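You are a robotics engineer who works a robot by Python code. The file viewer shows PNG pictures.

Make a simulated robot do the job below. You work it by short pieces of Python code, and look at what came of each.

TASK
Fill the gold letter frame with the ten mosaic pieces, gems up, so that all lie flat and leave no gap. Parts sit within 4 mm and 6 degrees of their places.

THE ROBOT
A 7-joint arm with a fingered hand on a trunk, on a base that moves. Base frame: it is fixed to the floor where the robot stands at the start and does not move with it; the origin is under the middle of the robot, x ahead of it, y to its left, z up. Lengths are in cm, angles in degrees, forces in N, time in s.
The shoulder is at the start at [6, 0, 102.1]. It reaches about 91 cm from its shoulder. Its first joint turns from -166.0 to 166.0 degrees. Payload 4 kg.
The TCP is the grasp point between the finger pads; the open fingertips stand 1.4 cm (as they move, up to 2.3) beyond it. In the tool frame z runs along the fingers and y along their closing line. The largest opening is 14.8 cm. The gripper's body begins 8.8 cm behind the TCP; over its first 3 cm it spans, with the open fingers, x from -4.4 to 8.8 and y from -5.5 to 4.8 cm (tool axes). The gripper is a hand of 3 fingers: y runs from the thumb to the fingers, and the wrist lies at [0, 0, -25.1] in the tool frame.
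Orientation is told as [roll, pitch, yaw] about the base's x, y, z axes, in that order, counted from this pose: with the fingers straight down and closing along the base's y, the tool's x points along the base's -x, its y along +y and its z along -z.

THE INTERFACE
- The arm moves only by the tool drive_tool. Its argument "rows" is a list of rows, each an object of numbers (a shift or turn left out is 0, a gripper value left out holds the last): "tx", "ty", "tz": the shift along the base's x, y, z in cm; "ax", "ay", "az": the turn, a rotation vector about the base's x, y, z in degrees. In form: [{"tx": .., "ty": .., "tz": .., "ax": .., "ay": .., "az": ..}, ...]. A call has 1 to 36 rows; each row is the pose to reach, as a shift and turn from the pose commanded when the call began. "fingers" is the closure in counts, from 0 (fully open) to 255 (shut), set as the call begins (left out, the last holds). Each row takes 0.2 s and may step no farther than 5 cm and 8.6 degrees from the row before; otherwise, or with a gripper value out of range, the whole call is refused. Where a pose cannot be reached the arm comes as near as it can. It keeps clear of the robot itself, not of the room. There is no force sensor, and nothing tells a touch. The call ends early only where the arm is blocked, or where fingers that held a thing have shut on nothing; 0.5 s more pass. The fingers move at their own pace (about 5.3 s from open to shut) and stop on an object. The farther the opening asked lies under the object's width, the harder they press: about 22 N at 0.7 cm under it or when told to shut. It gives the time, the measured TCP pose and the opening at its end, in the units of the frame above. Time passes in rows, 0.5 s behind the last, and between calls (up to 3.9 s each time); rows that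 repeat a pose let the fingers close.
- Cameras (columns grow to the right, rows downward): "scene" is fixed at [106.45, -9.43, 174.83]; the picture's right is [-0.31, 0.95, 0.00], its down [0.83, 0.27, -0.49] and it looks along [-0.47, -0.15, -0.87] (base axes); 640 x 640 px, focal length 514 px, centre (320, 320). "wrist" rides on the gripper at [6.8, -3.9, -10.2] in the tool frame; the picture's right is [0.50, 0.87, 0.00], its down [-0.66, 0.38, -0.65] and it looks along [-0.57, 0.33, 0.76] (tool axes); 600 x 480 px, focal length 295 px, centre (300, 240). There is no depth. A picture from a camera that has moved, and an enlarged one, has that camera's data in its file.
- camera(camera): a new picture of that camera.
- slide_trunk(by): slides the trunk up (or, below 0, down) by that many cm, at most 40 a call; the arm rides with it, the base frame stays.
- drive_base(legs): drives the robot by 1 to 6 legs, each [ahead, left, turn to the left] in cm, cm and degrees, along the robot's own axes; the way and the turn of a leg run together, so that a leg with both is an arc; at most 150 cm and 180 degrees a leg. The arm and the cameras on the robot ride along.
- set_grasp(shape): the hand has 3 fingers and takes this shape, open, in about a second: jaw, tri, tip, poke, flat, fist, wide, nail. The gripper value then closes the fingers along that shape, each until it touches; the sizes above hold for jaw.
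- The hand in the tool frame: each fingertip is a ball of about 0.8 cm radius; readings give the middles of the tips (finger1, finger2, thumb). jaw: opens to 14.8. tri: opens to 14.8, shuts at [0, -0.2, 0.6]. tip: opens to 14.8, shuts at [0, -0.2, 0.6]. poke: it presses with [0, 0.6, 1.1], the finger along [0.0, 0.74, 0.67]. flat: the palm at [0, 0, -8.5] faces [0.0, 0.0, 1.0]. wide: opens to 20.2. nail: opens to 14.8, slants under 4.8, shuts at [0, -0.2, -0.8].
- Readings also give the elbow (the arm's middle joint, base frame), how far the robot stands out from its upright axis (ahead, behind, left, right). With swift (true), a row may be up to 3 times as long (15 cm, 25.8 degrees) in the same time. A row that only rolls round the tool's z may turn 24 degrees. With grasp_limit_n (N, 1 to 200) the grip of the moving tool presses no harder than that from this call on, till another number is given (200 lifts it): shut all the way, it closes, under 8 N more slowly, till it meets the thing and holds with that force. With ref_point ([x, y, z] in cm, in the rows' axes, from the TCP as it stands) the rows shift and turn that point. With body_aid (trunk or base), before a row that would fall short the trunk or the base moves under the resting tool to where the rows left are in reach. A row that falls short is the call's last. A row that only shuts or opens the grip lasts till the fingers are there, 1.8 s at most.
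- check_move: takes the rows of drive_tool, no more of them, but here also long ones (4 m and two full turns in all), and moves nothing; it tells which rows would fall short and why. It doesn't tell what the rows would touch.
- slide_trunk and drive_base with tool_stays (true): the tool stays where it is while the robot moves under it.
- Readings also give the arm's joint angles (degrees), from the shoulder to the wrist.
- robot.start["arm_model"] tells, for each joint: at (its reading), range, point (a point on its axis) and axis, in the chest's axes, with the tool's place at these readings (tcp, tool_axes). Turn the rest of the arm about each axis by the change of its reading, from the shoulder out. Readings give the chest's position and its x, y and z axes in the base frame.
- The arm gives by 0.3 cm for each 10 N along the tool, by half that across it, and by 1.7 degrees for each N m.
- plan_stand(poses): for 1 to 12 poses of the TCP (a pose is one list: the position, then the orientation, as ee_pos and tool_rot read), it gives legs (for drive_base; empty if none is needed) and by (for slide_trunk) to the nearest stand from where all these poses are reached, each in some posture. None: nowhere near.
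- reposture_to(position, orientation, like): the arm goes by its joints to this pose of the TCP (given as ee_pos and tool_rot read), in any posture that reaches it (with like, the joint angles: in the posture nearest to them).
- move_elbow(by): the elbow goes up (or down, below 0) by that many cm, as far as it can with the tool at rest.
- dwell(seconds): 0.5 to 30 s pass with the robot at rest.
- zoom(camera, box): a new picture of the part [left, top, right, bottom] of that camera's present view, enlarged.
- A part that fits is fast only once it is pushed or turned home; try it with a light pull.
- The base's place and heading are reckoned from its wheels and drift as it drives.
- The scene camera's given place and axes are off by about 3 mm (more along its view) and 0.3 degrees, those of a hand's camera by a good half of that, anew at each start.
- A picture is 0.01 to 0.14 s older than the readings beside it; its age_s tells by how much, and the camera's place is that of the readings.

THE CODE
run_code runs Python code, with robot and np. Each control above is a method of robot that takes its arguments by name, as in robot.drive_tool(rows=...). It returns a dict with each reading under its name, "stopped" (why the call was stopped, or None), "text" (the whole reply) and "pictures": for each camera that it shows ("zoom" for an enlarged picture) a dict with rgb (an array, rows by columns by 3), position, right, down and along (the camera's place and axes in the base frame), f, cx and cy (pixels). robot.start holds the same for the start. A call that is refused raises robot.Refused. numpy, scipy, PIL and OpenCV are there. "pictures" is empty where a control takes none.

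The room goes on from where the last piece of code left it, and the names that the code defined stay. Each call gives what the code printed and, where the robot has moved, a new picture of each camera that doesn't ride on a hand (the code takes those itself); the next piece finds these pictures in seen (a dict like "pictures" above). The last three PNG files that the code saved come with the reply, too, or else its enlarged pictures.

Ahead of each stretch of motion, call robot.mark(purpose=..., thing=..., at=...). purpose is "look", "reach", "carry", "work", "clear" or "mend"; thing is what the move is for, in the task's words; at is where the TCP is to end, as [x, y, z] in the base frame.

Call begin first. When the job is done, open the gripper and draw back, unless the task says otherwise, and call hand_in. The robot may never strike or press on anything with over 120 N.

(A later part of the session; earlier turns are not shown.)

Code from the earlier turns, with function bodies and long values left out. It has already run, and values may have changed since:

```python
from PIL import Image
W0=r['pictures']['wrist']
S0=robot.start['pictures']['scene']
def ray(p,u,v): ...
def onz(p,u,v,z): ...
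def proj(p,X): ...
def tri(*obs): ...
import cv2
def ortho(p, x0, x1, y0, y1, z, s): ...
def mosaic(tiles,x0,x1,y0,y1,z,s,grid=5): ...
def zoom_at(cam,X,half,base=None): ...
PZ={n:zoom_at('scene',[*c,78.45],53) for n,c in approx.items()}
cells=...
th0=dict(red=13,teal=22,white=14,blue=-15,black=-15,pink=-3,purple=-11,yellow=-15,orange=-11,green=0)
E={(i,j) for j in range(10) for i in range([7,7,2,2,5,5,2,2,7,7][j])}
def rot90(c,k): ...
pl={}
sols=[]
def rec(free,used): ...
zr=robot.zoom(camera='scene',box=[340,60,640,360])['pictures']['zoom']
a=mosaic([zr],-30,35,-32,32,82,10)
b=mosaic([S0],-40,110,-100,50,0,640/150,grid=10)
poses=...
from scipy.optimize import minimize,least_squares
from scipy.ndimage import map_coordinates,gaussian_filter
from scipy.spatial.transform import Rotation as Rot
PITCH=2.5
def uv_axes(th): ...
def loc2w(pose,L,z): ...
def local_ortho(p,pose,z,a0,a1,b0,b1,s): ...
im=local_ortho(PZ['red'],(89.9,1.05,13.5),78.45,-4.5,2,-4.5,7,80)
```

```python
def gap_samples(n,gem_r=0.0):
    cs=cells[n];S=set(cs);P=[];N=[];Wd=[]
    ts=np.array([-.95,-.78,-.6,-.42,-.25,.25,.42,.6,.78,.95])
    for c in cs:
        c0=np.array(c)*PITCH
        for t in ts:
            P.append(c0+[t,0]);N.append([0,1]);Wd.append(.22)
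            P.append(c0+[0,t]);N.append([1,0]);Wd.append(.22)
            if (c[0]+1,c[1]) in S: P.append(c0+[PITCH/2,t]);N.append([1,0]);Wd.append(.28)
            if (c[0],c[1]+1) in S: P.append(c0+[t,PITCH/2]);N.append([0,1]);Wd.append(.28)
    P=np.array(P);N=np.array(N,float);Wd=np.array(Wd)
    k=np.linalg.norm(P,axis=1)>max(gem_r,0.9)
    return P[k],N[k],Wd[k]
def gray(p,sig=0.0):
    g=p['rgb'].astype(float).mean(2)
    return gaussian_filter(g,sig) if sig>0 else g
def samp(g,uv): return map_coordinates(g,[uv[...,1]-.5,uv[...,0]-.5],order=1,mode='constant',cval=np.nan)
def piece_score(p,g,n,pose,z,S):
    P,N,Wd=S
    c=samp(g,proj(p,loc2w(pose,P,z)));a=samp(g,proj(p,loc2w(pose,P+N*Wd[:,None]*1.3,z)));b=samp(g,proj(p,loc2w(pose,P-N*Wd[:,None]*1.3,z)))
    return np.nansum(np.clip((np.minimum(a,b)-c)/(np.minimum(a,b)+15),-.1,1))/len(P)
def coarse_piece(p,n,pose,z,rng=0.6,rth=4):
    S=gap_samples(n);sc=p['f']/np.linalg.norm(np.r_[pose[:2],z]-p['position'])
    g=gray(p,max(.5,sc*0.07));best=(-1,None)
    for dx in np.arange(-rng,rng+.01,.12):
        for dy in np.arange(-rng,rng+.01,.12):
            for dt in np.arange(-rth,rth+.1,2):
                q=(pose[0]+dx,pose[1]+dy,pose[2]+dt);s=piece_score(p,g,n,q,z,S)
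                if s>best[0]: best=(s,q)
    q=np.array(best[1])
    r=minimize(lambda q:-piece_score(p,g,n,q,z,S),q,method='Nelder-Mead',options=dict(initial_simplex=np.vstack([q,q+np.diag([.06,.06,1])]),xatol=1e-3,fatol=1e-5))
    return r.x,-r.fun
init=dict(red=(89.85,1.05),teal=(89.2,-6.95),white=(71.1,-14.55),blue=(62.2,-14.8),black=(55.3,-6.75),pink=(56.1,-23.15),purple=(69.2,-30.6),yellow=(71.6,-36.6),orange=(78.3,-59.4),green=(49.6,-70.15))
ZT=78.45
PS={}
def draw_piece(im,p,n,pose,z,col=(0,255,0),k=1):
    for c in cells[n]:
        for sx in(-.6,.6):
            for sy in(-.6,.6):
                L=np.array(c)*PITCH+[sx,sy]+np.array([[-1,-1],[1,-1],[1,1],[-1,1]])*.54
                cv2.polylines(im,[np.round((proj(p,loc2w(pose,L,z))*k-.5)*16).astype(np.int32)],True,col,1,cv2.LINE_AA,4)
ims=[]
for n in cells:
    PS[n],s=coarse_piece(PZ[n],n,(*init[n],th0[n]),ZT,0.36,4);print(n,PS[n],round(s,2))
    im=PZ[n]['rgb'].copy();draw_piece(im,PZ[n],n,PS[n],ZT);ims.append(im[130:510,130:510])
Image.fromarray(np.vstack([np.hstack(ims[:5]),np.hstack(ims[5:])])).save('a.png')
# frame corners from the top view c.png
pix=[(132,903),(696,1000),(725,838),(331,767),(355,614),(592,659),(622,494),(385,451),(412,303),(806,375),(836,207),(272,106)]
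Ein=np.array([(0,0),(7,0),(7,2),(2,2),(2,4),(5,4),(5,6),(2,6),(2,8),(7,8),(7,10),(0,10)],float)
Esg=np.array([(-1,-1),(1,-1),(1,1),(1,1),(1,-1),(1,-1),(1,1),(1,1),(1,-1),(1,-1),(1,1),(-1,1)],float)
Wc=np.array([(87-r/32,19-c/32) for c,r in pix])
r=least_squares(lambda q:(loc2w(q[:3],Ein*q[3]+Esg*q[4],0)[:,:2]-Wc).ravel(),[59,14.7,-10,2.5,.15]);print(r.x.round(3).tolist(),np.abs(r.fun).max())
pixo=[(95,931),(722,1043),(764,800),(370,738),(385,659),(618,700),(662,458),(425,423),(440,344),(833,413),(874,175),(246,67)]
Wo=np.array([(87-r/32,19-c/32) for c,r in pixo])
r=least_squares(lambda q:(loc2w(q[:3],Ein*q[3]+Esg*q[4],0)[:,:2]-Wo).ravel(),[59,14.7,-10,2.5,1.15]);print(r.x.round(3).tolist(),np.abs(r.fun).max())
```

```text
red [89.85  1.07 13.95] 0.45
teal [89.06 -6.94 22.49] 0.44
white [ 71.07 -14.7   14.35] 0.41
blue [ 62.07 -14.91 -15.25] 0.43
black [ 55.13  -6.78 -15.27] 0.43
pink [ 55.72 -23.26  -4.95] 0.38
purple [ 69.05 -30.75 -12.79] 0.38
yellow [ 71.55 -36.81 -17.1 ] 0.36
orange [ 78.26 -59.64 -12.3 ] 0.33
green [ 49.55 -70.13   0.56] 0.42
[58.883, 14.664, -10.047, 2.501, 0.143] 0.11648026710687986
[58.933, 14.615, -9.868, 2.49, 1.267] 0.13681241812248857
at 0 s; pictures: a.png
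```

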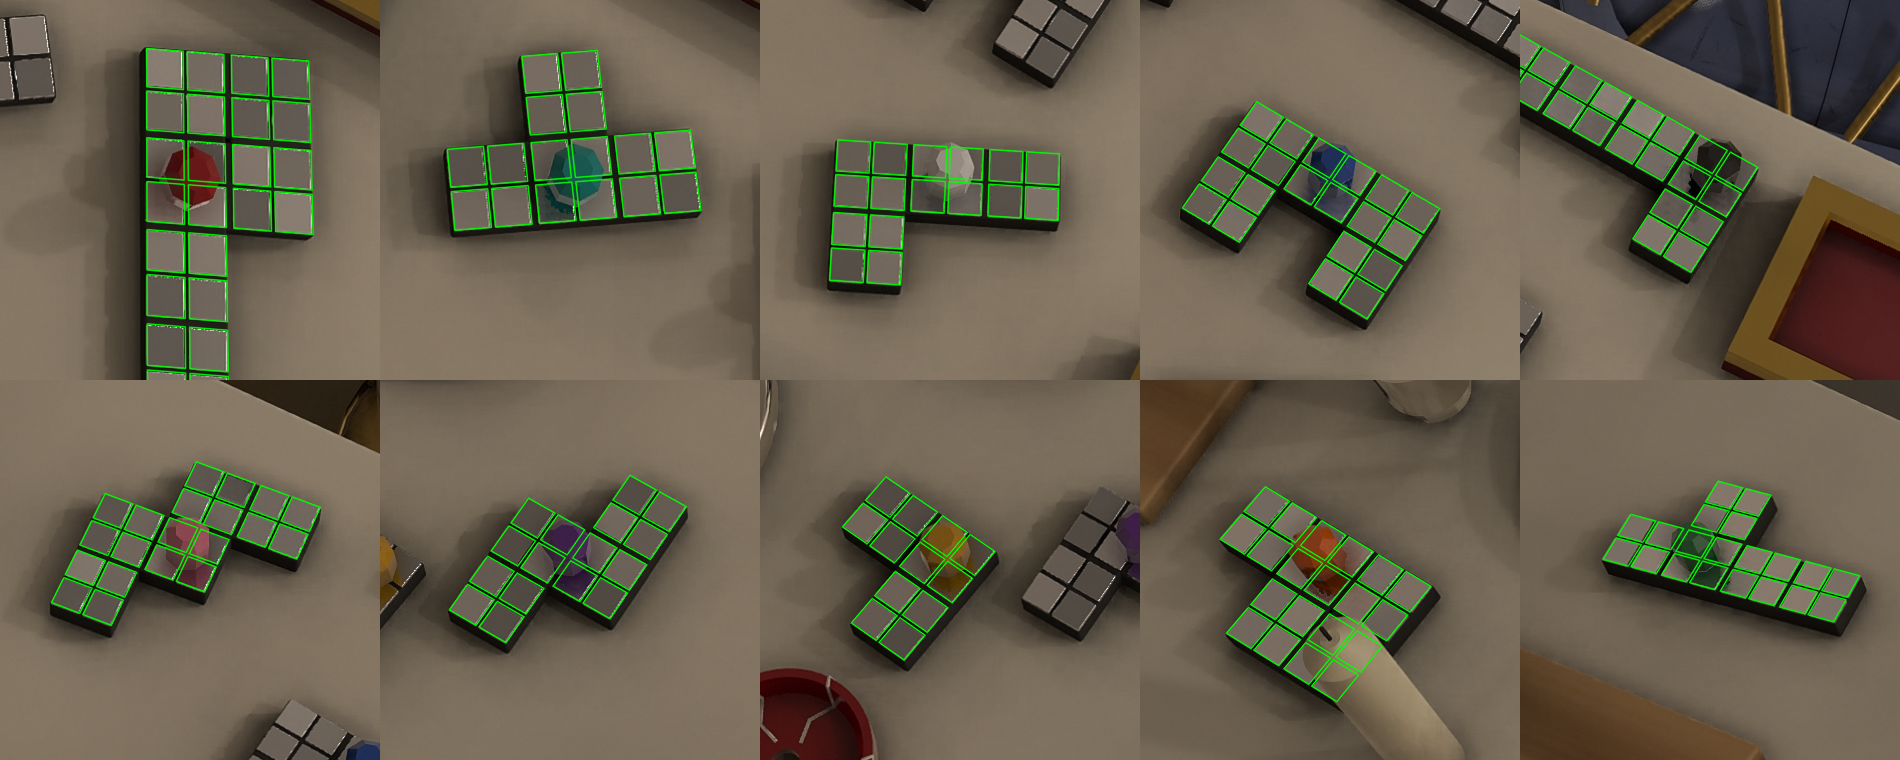

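```python
SOL=sols[0]
robot.mark(purpose='reach',thing='mosaic piece with the white gem',at=[71.1,-14.7,80.1])
r=robot.drive_base(legs=[[22.5,0,-10]])
print(r['text']);last=r
```

```text
t: 2.1
ee_pos: [34.49, -32.3, 106.89]
tool_rot: [0.0, 0.0, -10.6]
width: 14.75
shape: jaw
fingertips: [[7.05, 4.08, 0.63], [-7.11, 4.05, 0.64], [0.04, -8.14, 0.59]]
joint angles: [-9.0, -26.3, -56.6, 113.7, -21.9, 82.1, -131.5]
elbow: [15.77, -5.71, 133.14]
trunk travel left (down, up): [-45.6, 13.4]
robot x, y, heading: [23.09, -2.4, -10.5]
stands out: [26.1, 34.5, 30.4, 36.7]
chest position: [22.95, -2.26, 102.09]
chest axes: [[0.9829, -0.1841, 0.0005], [0.1841, 0.9829, 0.0004], [-0.0006, -0.0003, 1.0]]
at 2 s; pictures: scene
```

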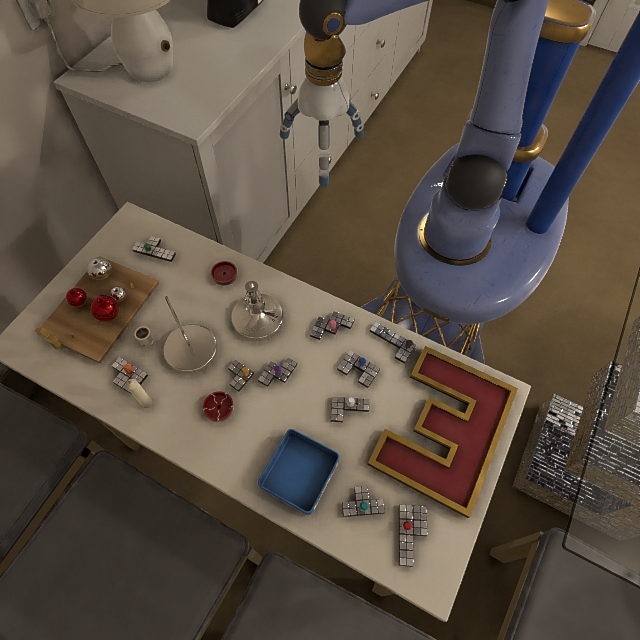

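```python
FR=np.array([58.9,14.65,-10.0])
def target(n,fr=None):
    fr=FR if fr is None else fr
    k,g,_=SOL[n]; xy=loc2w(fr,(np.array(g)+.5)*PITCH,0)[:2]
    return np.r_[xy,(fr[2]+90*k+180)%360-180]
def wrap(a): return (a+180)%360-180
CMD=dict(p=np.array(last['ee_pos'],float),yaw=last['tool_rot'][2],tilt=np.zeros(3))
def Rcmd(yaw,tilt): return Rot.from_rotvec(tilt,degrees=True)*Rot.from_euler('z',yaw,degrees=True)
def mkrows(P,Y,T=None):
    rows=[];R0=Rcmd(CMD['yaw'],CMD['tilt'])
    for i,(p,y) in enumerate(zip(P,Y)):
        t=CMD['tilt'] if T is None else T[i]
        rv=(Rcmd(y,t)*R0.inv()).as_rotvec(degrees=True);dy=y-CMD['yaw']
        if abs(dy)>90 and rv[2]*dy<0:
            a=np.linalg.norm(rv);rv=rv/a*(a-360)
        d=np.asarray(p)-CMD['p']
        rows.append({k:round(float(v),3) for k,v in zip(['tx','ty','tz','ax','ay','az'],[*d,*rv])})
    return rows
for n in cells: print(n,PS[n],target(n),round(wrap(target(n)[2]-PS[n][2]),1))
plan=[('white',-8,-122),('pink',-27,-122),('black',-38,-122),('red',-143,-77),('yellow',5,-168)]
for n,a,b in plan:
    P=[np.r_[PS[n][:2],85],np.r_[PS[n][:2],80],np.r_[PS[n][:2],85],np.r_[target(n)[:2],85],np.r_[target(n)[:2],80.5]]
    print(n,robot.check_move(rows=mkrows(P,[a,a,a,b,b]))['text'])
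```

```text
red [89.85  1.07 13.95] [79.9  -3.02 80.  ] 66.0
teal [89.06 -6.94 22.49] [69.33  9.   80.  ] 57.5
white [ 71.07 -14.7   14.35] [  62.38   12.77 -100.  ] -114.3
blue [ 62.07 -14.91 -15.25] [  79.61    9.73 -100.  ] -84.7
black [ 55.13  -6.78 -15.27] [  74.69   10.6  -100.  ] -84.7
pink [ 55.72 -23.26  -4.95] [  61.51    7.84 -100.  ] -95.0
purple [ 69.05 -30.75 -12.79] [59.41  3.14 80.  ] 92.8
yellow [ 71.55 -36.81 -17.1 ] [ 59.77  -2.   170.  ] -172.9
orange [ 78.26 -59.64 -12.3 ] [ 70.92   3.65 170.  ] -177.7
green [ 49.55 -70.13   0.56] [ 78.74   4.8  170.  ] 169.4
white every row is in reach
fingertips at the last pose, as now bent (base frame): [[69.7, 16.5, 80.0], [62.2, 4.5, 80.0], [55.5, 17.0, 80.0]]
pink every row is in reach
fingertips at the last pose, as now bent (base frame): [[68.9, 11.6, 80.0], [61.3, -0.4, 80.0], [54.7, 12.1, 80.0]]
black every row is in reach
fingertips at the last pose, as now bent (base frame): [[82.0, 14.4, 80.0], [74.5, 2.3, 80.0], [67.8, 14.9, 80.0]]
red every row is in reach
fingertips at the last pose, as now bent (base frame): [[82.4, 4.7, 80.0], [85.6, -9.1, 80.0], [72.0, -4.9, 80.0]]
yellow every row is in reach
fingertips at the last pose, as now bent (base frame): [[67.7, -4.6, 80.0], [53.8, -7.6, 80.0], [58.2, 5.9, 80.0]]
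at 2 s; pictures: scene
```

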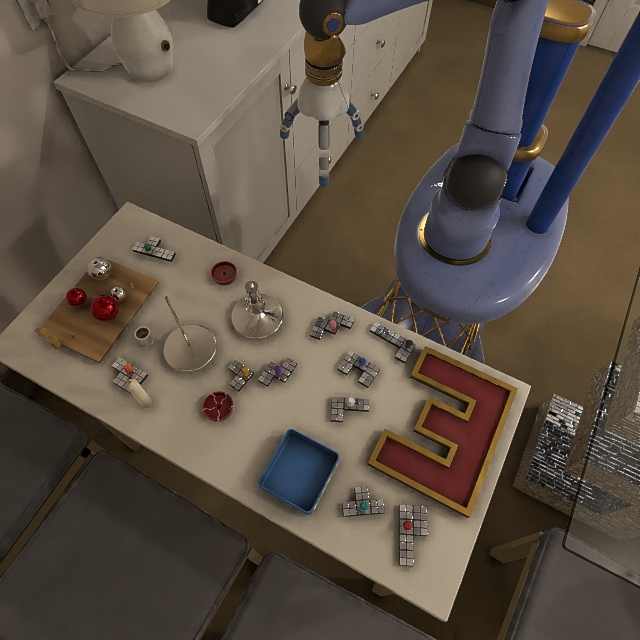

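```python
W1=robot.camera(camera='wrist')['pictures']['wrist'];R1=last
W1z=[zoom_at('wrist',[*PS[n][:2],ZT],50,W1) for n in ['pink','white','yellow','black']]
def sstep(x): x=np.clip(x,0,1);return x*x*(3-2*x)
def timed(P,Y,vmax=4.2,wmax=7.8,ramp=3,slow=None):
    # P,Y dense path -> rows with eased speed; slow: per-sample factor on the speed
    P=np.asarray(P,float);Y=np.asarray(Y,float)
    d=np.maximum(np.linalg.norm(np.diff(P,axis=0),axis=1)/vmax,np.abs(np.diff(Y))/wmax)+1e-9
    if slow is not None: d=d/np.asarray(slow)[1:]
    c=np.r_[0,np.cumsum(d)];n=1
    while True:
        i=np.arange(n);w=np.minimum(1,np.minimum(i+.7,n-i-.3)/ramp)
        if w.sum()>=c[-1]: break
        n+=1
    s=np.cumsum(w)/w.sum()*c[-1]
    return np.stack([np.interp(s,c,P[:,k]) for k in range(3)],1),np.interp(s,c,Y)
def bez(*C,n=200):
    from math import comb
    C=np.array(C,float);m=len(C)-1;t=np.linspace(0,1,n)[:,None]
    return sum(comb(m,i)*t**i*(1-t)**(m-i)*C[i] for i in range(m+1))
def go(P,Y,T=None,**kw):
    global last
    r=robot.drive_tool(rows=mkrows(P,Y,T),**kw);last=r
    CMD['p']=np.array(P[-1],float);CMD['yaw']=float(Y[-1])
    if T is not None: CMD['tilt']=np.array(T[-1],float)
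    print('rows',len(P),'t',r['t'],'stopped',r['stopped'],'cmd',CMD['p'],round(CMD['yaw'],1),'ee',r['ee_pos'],r['tool_rot'],'w',r['width'],'\n   q',r['joint angles'],'tips',r['fingertips'],'elbow',r['elbow'])
    if r['stopped']: print(r['text'])
    return r
def wpic(): return robot.camera(camera='wrist')['pictures']['wrist']
def save(p,name,k=2,fn=None):
    im=cv2.resize(p['rgb'],None,fx=k,fy=k,interpolation=cv2.INTER_CUBIC)
    if fn: fn(im,k)
    Image.fromarray(im).save(name)
n='white';yaw=PS[n][2]+22.5-45
H=np.r_[PS[n][:2],84.5]
D=bez(CMD['p'],CMD['p']*.5+H*.5+[0,0,5],H+[0,0,7],H)
P,Y=timed(D,np.linspace(CMD['yaw'],yaw,len(D)),vmax=3.6)
robot.mark(purpose='reach',thing='mosaic piece with the white gem',at=[*PS[n][:2],80.1])
r=go(P,Y,fingers=200)
print(r['pictures'].keys())
W2=wpic();R2=r
save(W2,'a.png',2,lambda im,k:[draw_piece(im,W2,m,PS[m],ZT,k=k) for m in ['white','blue']])
```

```text
rows 16 t 5.6 stopped None cmd [ 71.07 -14.7   84.5 ] -8.2 ee [71.18, -14.68, 84.75] [0.1, 0.0, -8.2] w 3.21 
   q [-21.5, 31.1, -33.0, 108.5, 22.7, 47.0, -115.9] tips [[2.09, 1.25, 0.55], [-2.1, 1.22, 0.58], [0.09, -2.43, 0.61]] elbow [48.94, -1.33, 129.36]
dict_keys([])
at 6 s; pictures: scene, a.png
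```

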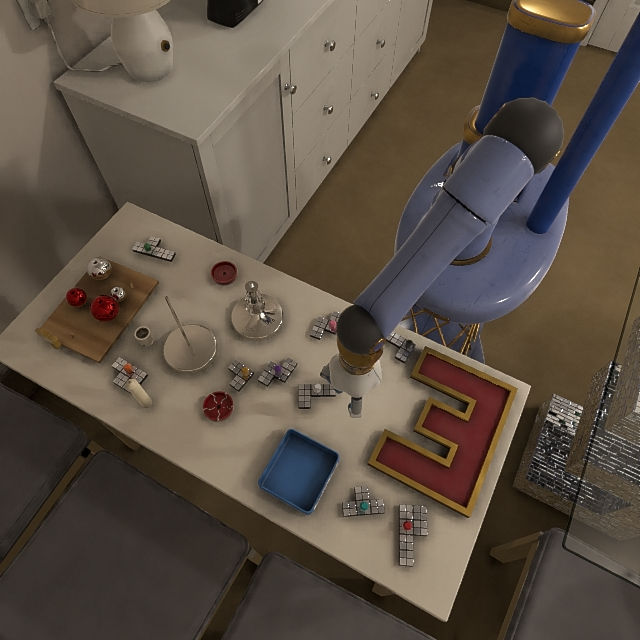

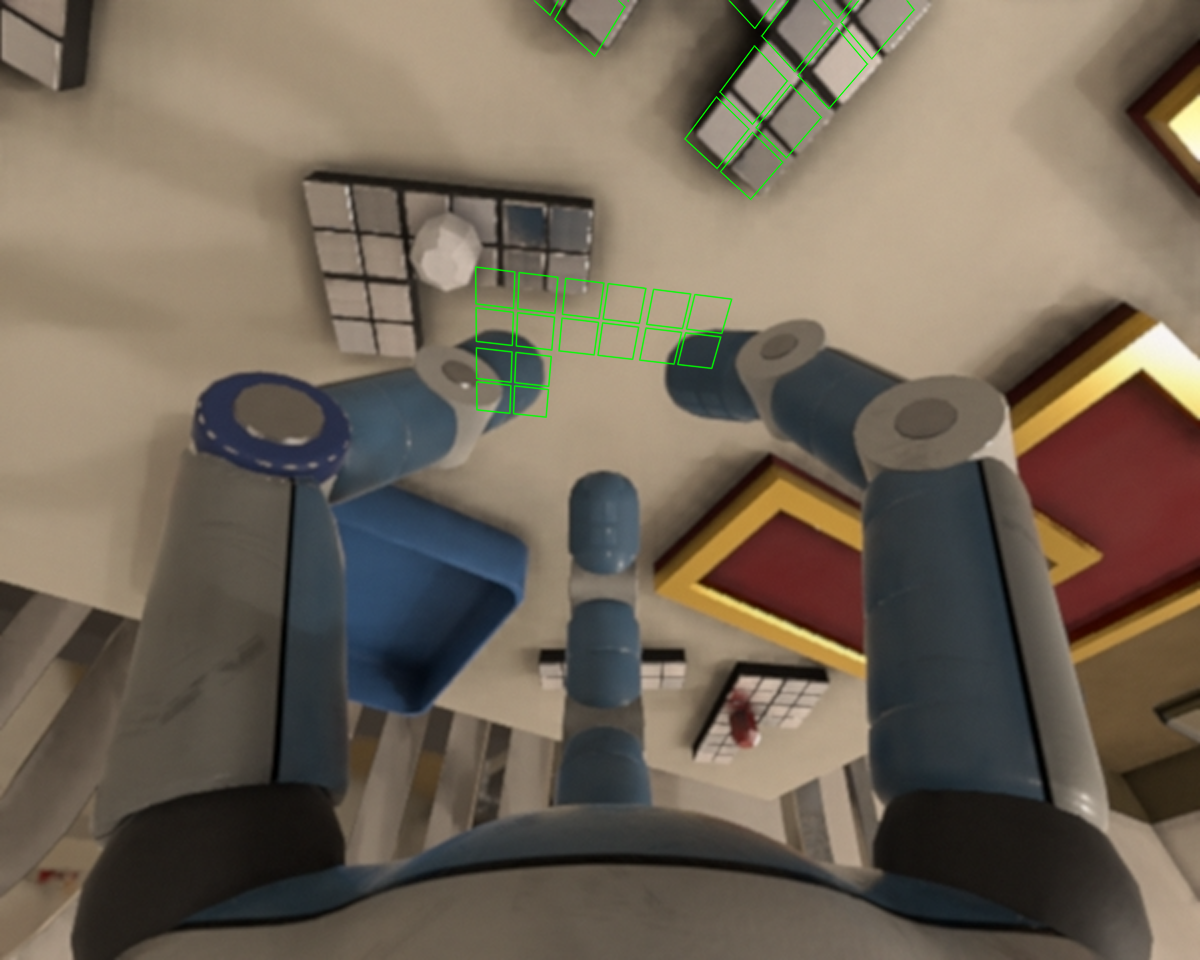

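```python
print(onz(W2,452/2,240/2,ZT))
zz=zoom_at('scene',[71,-20,ZT],53)
c=onz(W2,452/2,240/2,ZT)
q,s=coarse_piece(zz,'white',(c[0],c[1],15),ZT,.6,6);print('scene',q,s);PS['white']=q
q2,s=coarse_piece(W2,'white',(c[0],c[1],15),ZT,.6,6);print('wrist',q2,s)
for m in cells:
    if m!='white':
        z_=zoom_at('scene',[*PS[m][:2],ZT],53);qq,s=coarse_piece(z_,m,PS[m],ZT,.12,2);print(m,qq-PS[m],round(s,2))
W2z=zoom_at('wrist',[*q2[:2],ZT],80,W2)
W2g=zoom_at('wrist',[*q2[:2],ZT+.5],40,W2)
save(zz,'a.png',1,lambda im,k:draw_piece(im,zz,'white',q,ZT,k=k))
save(W2z,'b.png',2,lambda im,k:draw_piece(im,W2z,'white',q2,ZT,k=k))
W2r=zoom_at('wrist',[*PS['red'][:2],ZT+.5],40,W2);save(W2r,'c.png',1,lambda im,k:draw_piece(im,W2r,'red',PS['red'],ZT,k=k))
print(R2['text'])
```

```text
[ 70.39 -19.28  78.45]
scene [ 69.63 -19.46  20.19] 0.10634875751982578
wrist [ 70.42 -19.24  16.33] 0.2729887451707566
red [ 0.   -0.    0.08] 0.46
teal [0.   0.   0.01] 0.44
blue [ 0.29 -0.53  4.43] -0.0
black [-0.01  0.01  0.23] 0.22
pink [-0.   -0.01  0.18] 0.26
purple [0.   0.   0.05] 0.38
yellow [-0. -0.  0.] 0.37
orange [ 0.   -0.    0.11] 0.34
green [-0.   -0.01 -0.03] 0.43
t: 5.6
ee_pos: [71.18, -14.68, 84.75]
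tool_rot: [0.1, 0.0, -8.2]
width: 3.21
shape: jaw
fingertips: [[2.09, 1.25, 0.55], [-2.1, 1.22, 0.58], [0.09, -2.43, 0.61]]
joint angles: [-21.5, 31.1, -33.0, 108.5, 22.7, 47.0, -115.9]
elbow: [48.94, -1.33, 129.36]
joints allow a turn about the tool's z of: [320.0, -120.0]
trunk travel left (down, up): [-45.6, 13.4]
robot x, y, heading: [23.06, -2.39, -10.5]
stands out: [55.7, 34.5, 30.5, 27.8]
chest position: [22.98, -2.23, 102.1]
chest axes: [[0.983, -0.1838, -0.0001], [0.1838, 0.983, 0.0], [0.0001, 0.0, 1.0]]
at 6 s; pictures: a.png, b.png, c.png
```

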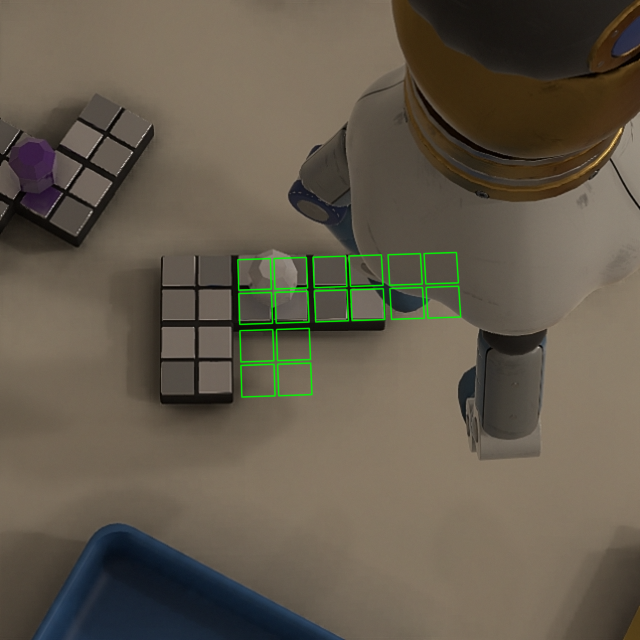

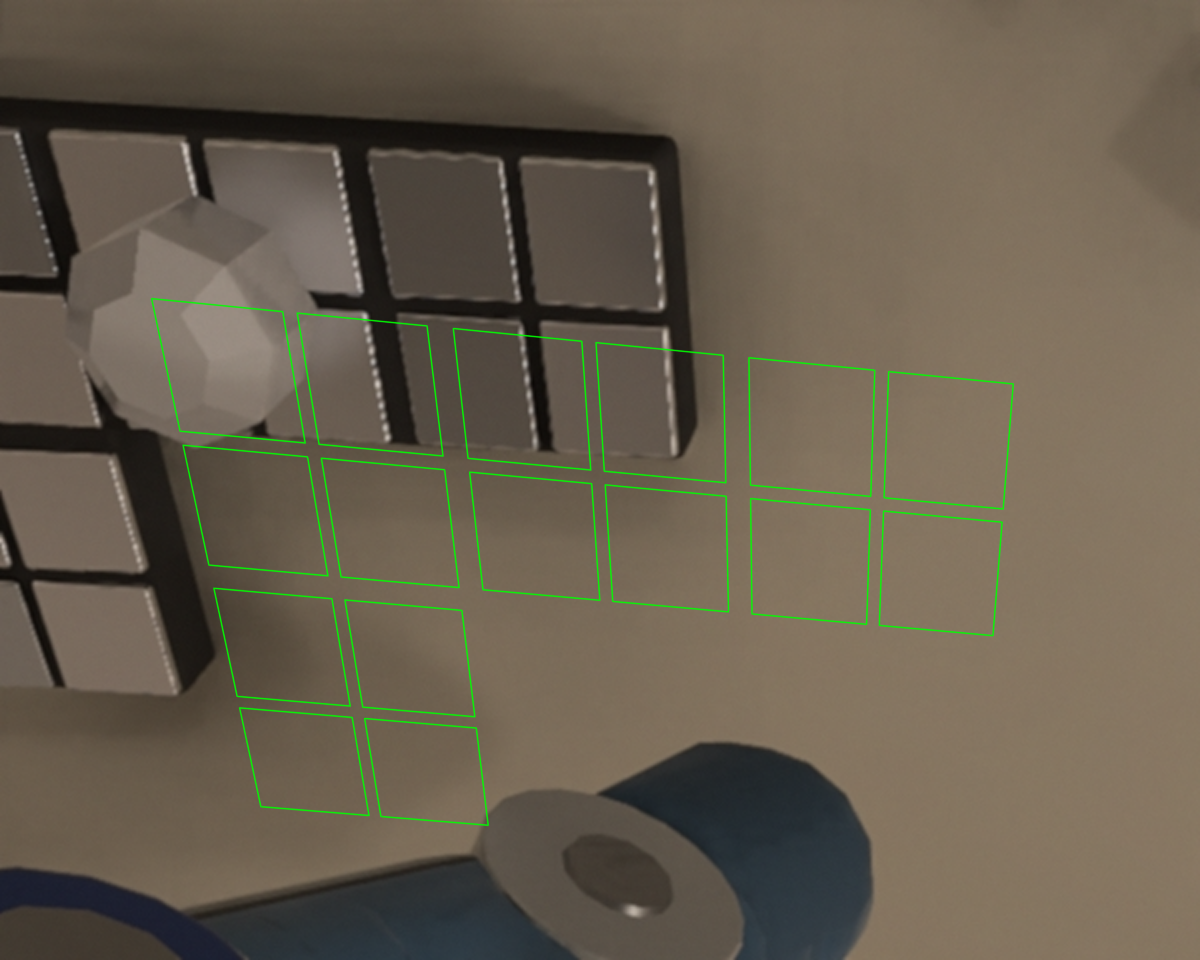

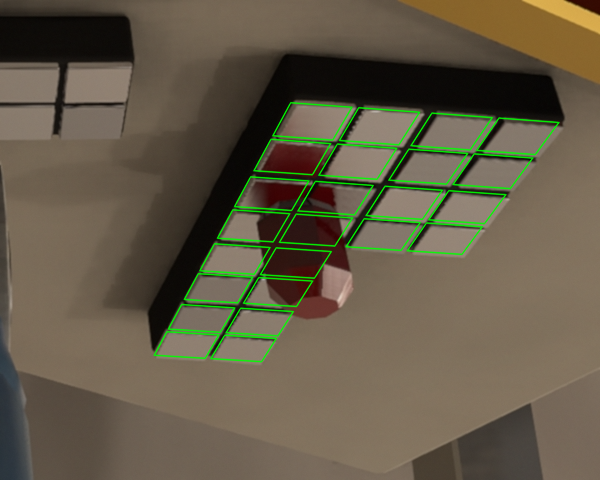

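```python
W2=wpic()
zz=zoom_at('scene',[69.5,-22,ZT],53)
q,s=coarse_piece(zz,'white',(70.4,-21.8,17),ZT,.5,4);print('scene',q,s);PS['white']=q
W2z=zoom_at('wrist',[*q[:2],ZT],80,W2)
def fit4(p,n,q,z):
    S=gap_samples(n);sc=p['f']/np.linalg.norm(np.r_[q[:2],z]-p['position']);g=gray(p,max(.5,sc*0.06))
    o=p['position']
    def un(v): # slide along the view ray for z
        xy=o[:2]+(v[:2]-o[:2])*(v[3]-o[2])/(z-o[2]);return np.r_[xy,v[2]],v[3]
    v=np.r_[q,z]
    r=minimize(lambda v:-piece_score(p,g,n,*un(v),S),v,method='Nelder-Mead',options=dict(initial_simplex=np.vstack([v,v+np.diag([.05,.05,.7,.15])]),xatol=1e-3,fatol=1e-6))
    return (*un(r.x),-r.fun)
q2,s=coarse_piece(W2z,'white',q,ZT,.6,2);print('wrist',q2,s)
q3,z3,s=fit4(W2z,'white',q2,ZT);print(q3,z3,s)
for m in ['blue','red']:
    pz=zoom_at('wrist',[*PS[m][:2],ZT],80 if m=='blue' else 40,W2)
    qq,s=coarse_piece(pz,m,PS[m],ZT,.6,2);print(m,PS[m],qq,s,fit4(pz,m,qq,ZT))
save(W2z,'b.png',2,lambda im,k:draw_piece(im,W2z,'white',q3,z3,k=k))
save(W2,'a.png',2)
print({k:v for k,v in W2.items() if k!='rgb'})
```

```text
scene [ 70.38 -21.86  18.78] 0.43537452609663857
wrist [ 70.08 -22.45  18.77] 0.4100648582691453
[ 70.05 -22.42  18.77] 78.52042103599561 0.4554591173914033
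blue [ 62.07 -14.91 -15.25] [ 61.87 -14.65 -15.46] 0.1699384724156125 (array([ 61.86, -14.69, -15.75]), np.float64(78.63204714783421), np.float64(0.18435258191630274))
red [89.85  1.07 13.95] [89.89  1.18 13.23] 0.22810062516281232 (array([89.66,  1.  , 13.34]), np.float64(78.59347127881821), np.float64(0.26779409531470094))
{'position': array([ 63.8 , -17.65,  94.66]), 'right': array([-0.37,  0.93,  0.  ]), 'down': array([0.7 , 0.28, 0.66]), 'along': array([ 0.61,  0.24, -0.76]), 'f': 295.2, 'cx': 300.0, 'cy': 240.0, 'age_s': 0.031}
at 6 s; pictures: b.png, a.png
```

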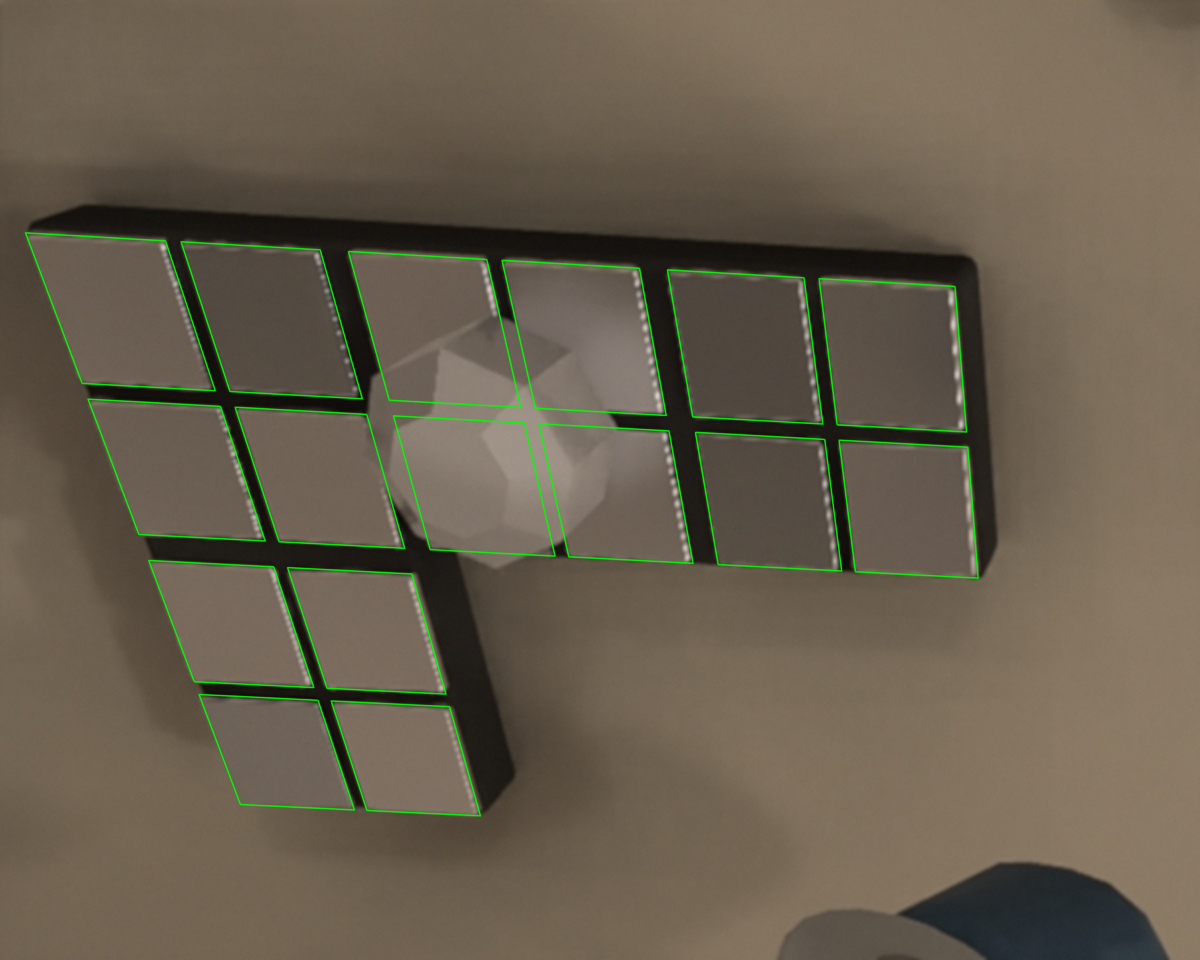

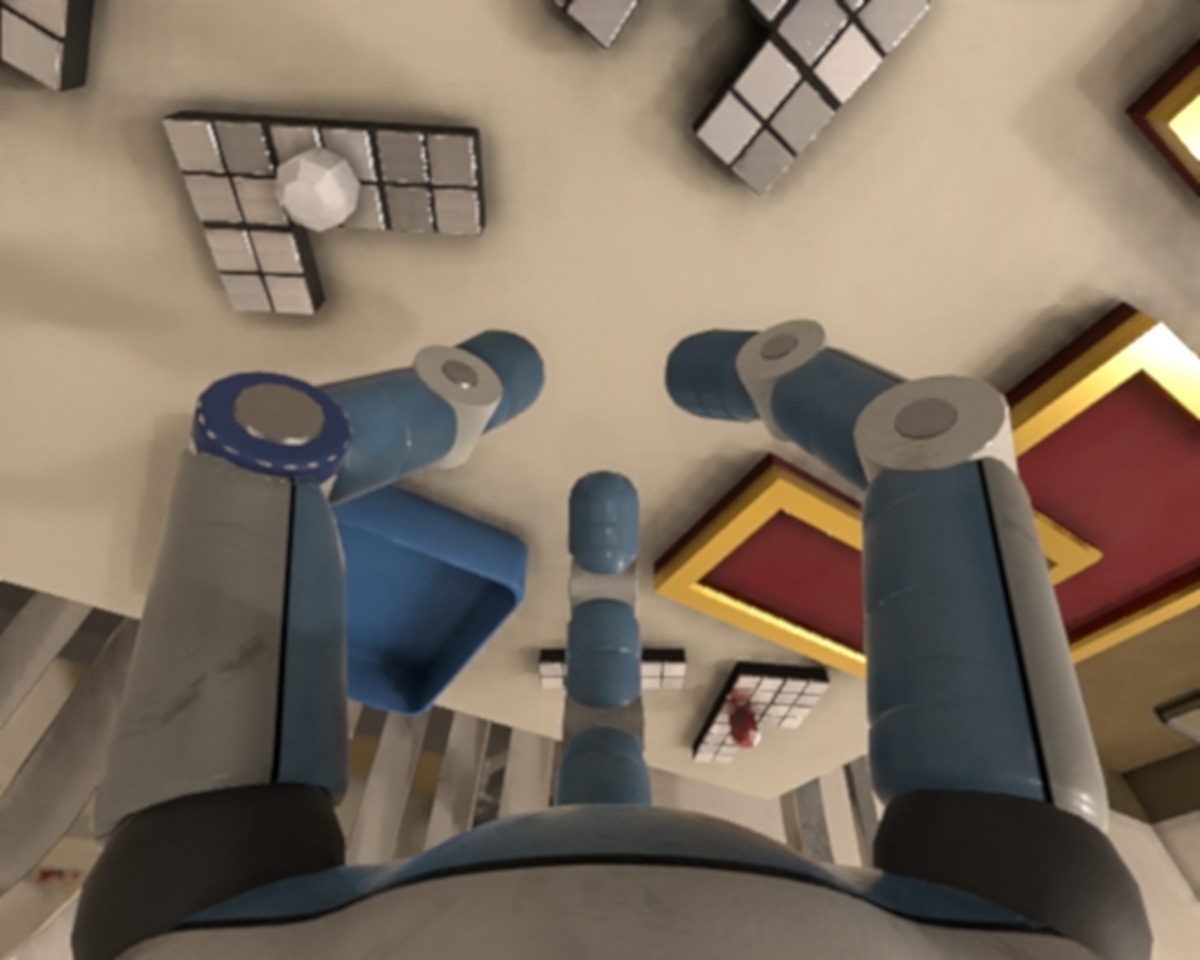

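```python
def draw_frame(im,p,fr,z,k=1,col=(0,255,255)):
    for off in (.14,1.25):
        X=loc2w(fr,Ein*PITCH+Esg*off,z)
        for a,b in zip(X,np.roll(X,-1,0)):
            L=a+np.linspace(0,1,30)[:,None]*(b-a);L=L[(L-p['position'])@p['along']>2]
            if len(L)>1: cv2.polylines(im,[np.round((proj(p,L)*k-.5)*16).astype(np.int32)],False,col,1,cv2.LINE_AA,4)
def ov(im,k):
    for m in ['white','blue','purple','red','teal']: draw_piece(im,W2,m,PS[m],ZT,k=k)
    draw_piece(im,W2,'white',q3,z3,(255,0,0),k=k);draw_frame(im,W2,FR,79.05,k)
save(W2,'a.png',2,ov)
save(zz,'b.png',1,lambda im,k:draw_piece(im,zz,'white',PS['white'],ZT,k=k))
print({k:v for k,v in W2z.items() if k!='rgb'})
print(coarse_piece(W2,'white',q,ZT,.6,2))
```

```text
{'position': array([ 63.8 , -17.65,  94.66]), 'right': array([-0.37,  0.93,  0.  ]), 'down': array([0.7 , 0.28, 0.66]), 'along': array([ 0.61,  0.24, -0.76]), 'f': 885.7, 'cx': 669.0, 'cy': 657.0, 'age_s': 0.031}
(array([ 70.08, -22.43,  18.77]), np.float64(0.2839754276180579))
at 6 s; pictures: a.png, b.png
```

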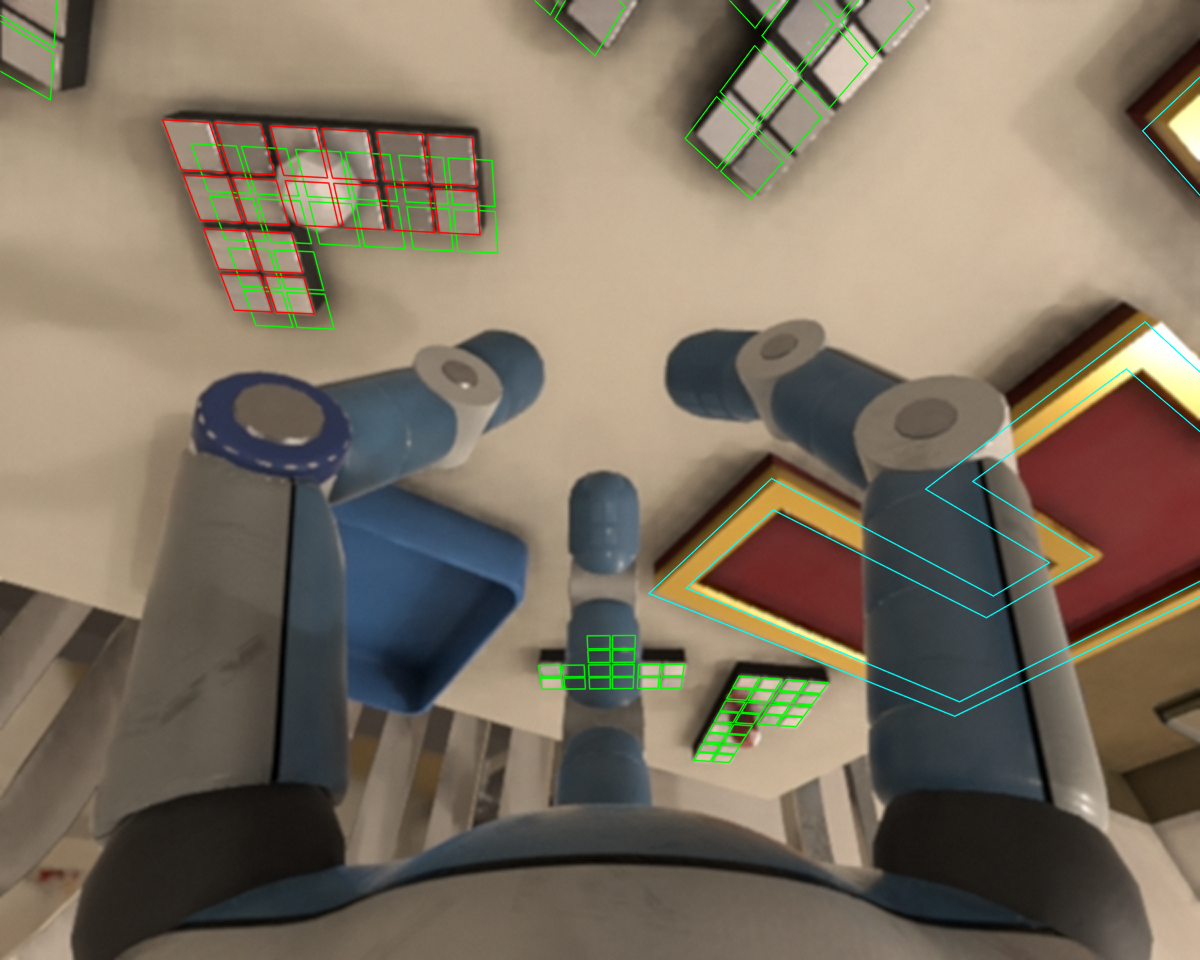

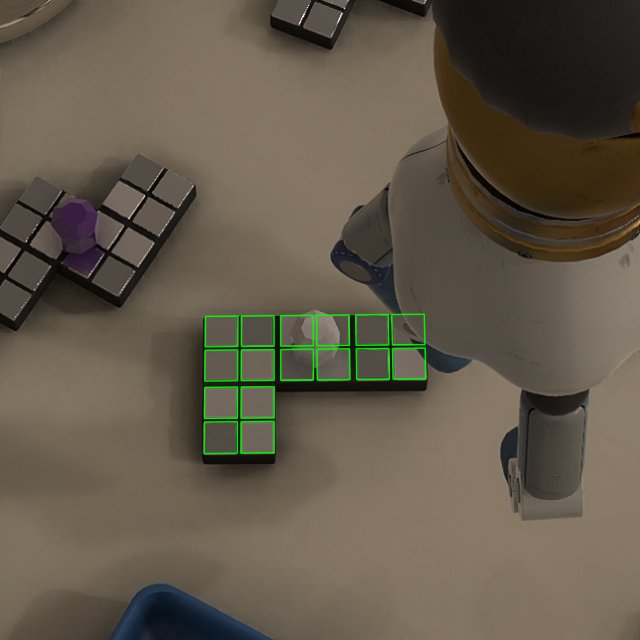

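```python
r=robot.dwell(seconds=1.0);last=r;print(r['text'])
W2=wpic();R2=r
zz=zoom_at('scene',[69.5,-22,ZT],53)
save(W2,'a.png',2,lambda im,k:draw_piece(im,W2,'white',q3,z3,(255,0,0),k=k))
save(zz,'b.png',1,lambda im,k:draw_piece(im,zz,'white',PS['white'],ZT,k=k))
```

```text
t: 7.0
ee_pos: [71.18, -14.69, 84.78]
tool_rot: [0.1, -0.1, -8.2]
width: 3.21
shape: jaw
fingertips: [[2.09, 1.25, 0.55], [-2.1, 1.22, 0.58], [0.09, -2.43, 0.61]]
joint angles: [-21.5, 31.0, -33.0, 108.5, 22.7, 47.0, -115.9]
elbow: [48.91, -1.41, 129.57]
trunk travel left (down, up): [-45.6, 13.4]
robot x, y, heading: [23.06, -2.39, -10.5]
stands out: [55.7, 34.5, 30.5, 27.8]
chest position: [22.98, -2.22, 102.1]
chest axes: [[0.983, -0.1838, -0.0001], [0.1838, 0.983, -0.0001], [0.0001, 0.0001, 1.0]]
at 7 s; pictures: scene, a.png, b.png
```

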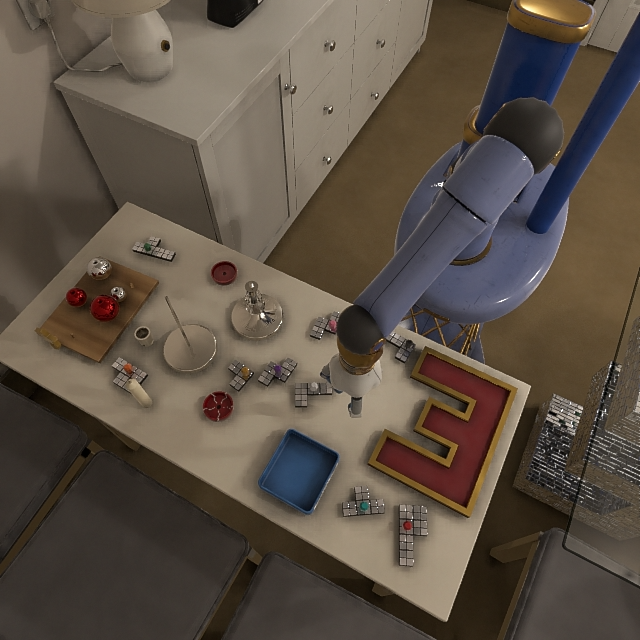

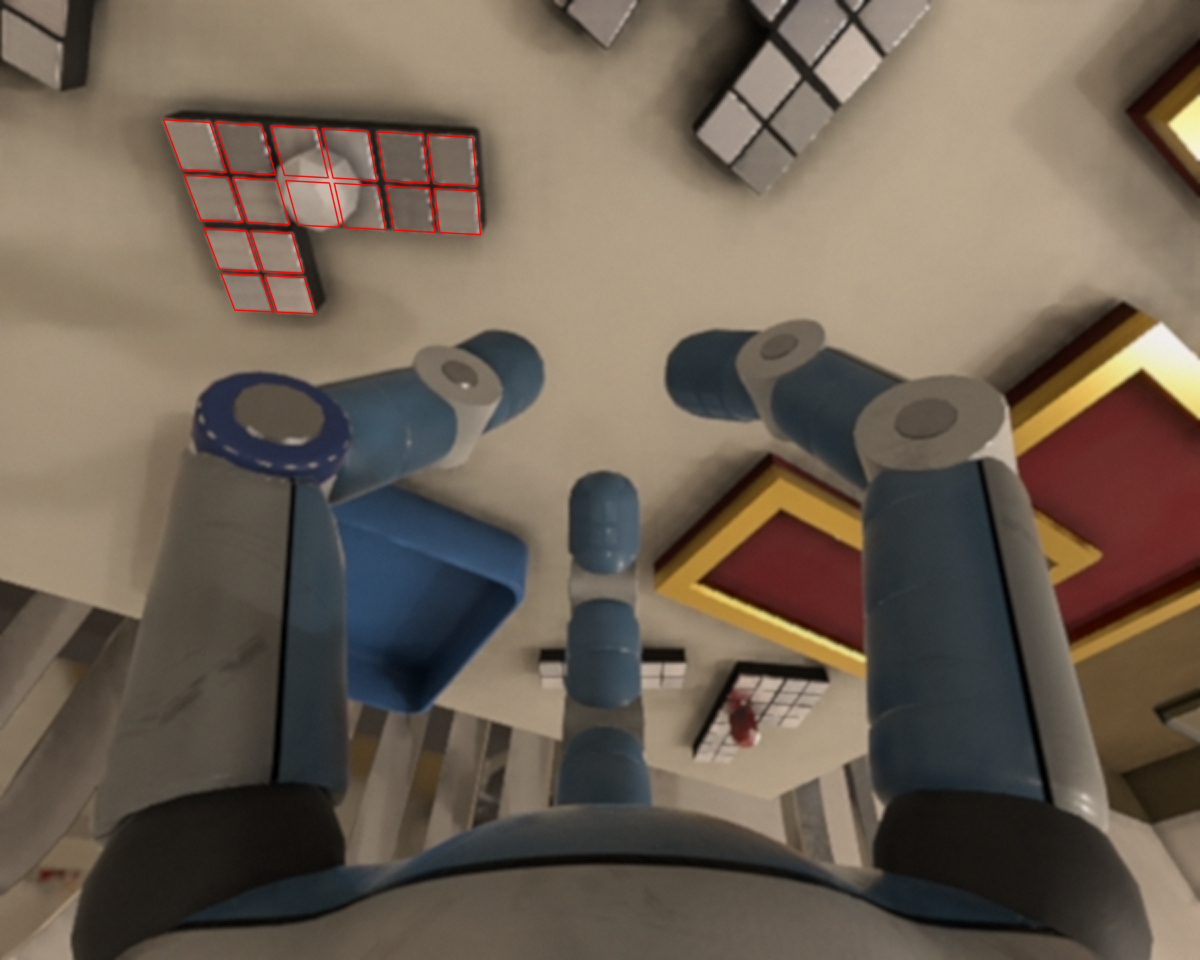

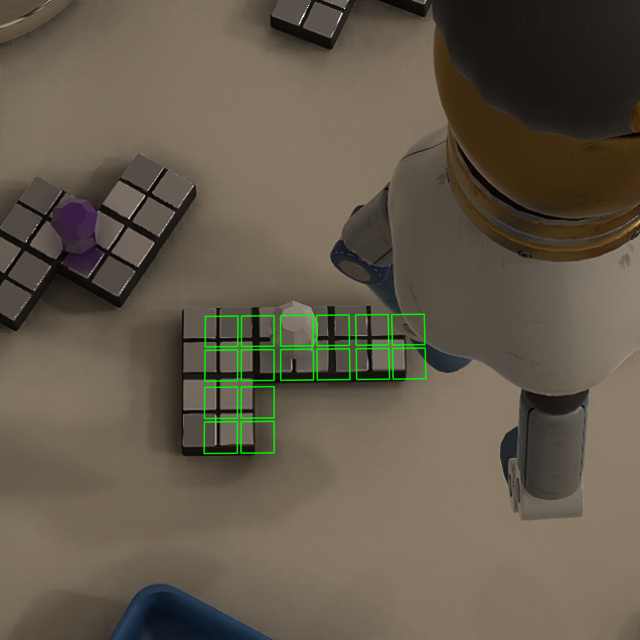

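```python
q,s=coarse_piece(zz,'white',(70.3,-22.6,18.8),ZT,.36,2);print('scene',q,s);PS['white']=q
RB=np.diag([-1.,1,-1])
TC=np.array([6.8,-3.9,-10.2])
def tool_of(r):
    return np.array(r['ee_pos'],float),Rot.from_euler('xyz',r['tool_rot'],degrees=True).as_matrix()@RB
t,Rt=tool_of(R2)
print('cam in tool',Rt.T@(W2['position']-t),Rt.T@W2['right'],Rt.T@W2['down'],Rt.T@W2['along'])
t0,Rt0=tool_of(robot.start);print('cam in tool',Rt0.T@(W0['position']-t0))
t1,Rt1=tool_of(R1);print('cam in tool',Rt1.T@(W1['position']-t1))
Wf=robot.zoom(camera='wrist',box=[215,150,390,290])['pictures']['zoom']
def ov(im,k):
    for f in R2['fingertips']:
        X=t+Rt@np.array(f);u=proj(Wf,X)*k;rad=.8*Wf['f']/((X-Wf['position'])@Wf['along'])*k
        cv2.circle(im,tuple(np.round(u).astype(int).tolist()),int(rad),(0,255,0),1)
save(Wf,'a.png',2,ov)
def draw_gem(im,p,pose,z,k,prof):
    a=np.radians(np.arange(8)*45)
    for rr,h in prof:
        cv2.polylines(im,[np.round((proj(p,loc2w(pose,np.c_[np.cos(a),np.sin(a)]*rr,z+h))*k-.5)*16).astype(np.int32)],True,(0,255,0),1,cv2.LINE_AA,4)
W2r=zoom_at('wrist',[*PS['red'][:2],ZT+.5],40,W2)
qr,zr_,s=fit4(W2r,'red',np.array([89.66,1.0,13.4]),78.59)
def ov2(im,k): draw_gem(im,W2r,qr,zr_,k,[(.6,0),(.8,1.2),(.48,1.65)])
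save(W2r,'b.png',2,ov2)
im=cv2.resize(PZ['green']['rgb'],None,fx=4,fy=4,interpolation=cv2.INTER_CUBIC);im0=im.copy();draw_gem(im,PZ['green'],PS['green'],ZT,4,[(.6,0),(.8,1.2),(.48,1.65)])
Image.fromarray(np.clip(np.hstack([im0[1000:1550,1000:1550],im[1000:1550,1000:1550]])*1.8,0,255).astype(np.uint8)).save('c.png')
```

```text
scene [ 70.31 -22.62  19.19] 0.41470564914612407
cam in tool [ 6.86 -3.97 -9.91] [ 0.5   0.87 -0.  ] [-0.66  0.38 -0.65] [-0.57  0.33  0.76]
cam in tool [ 6.93 -4.06 -9.94]
cam in tool [  6.76  -4.03 -10.11]
at 7 s; pictures: a.png, b.png, c.png
```

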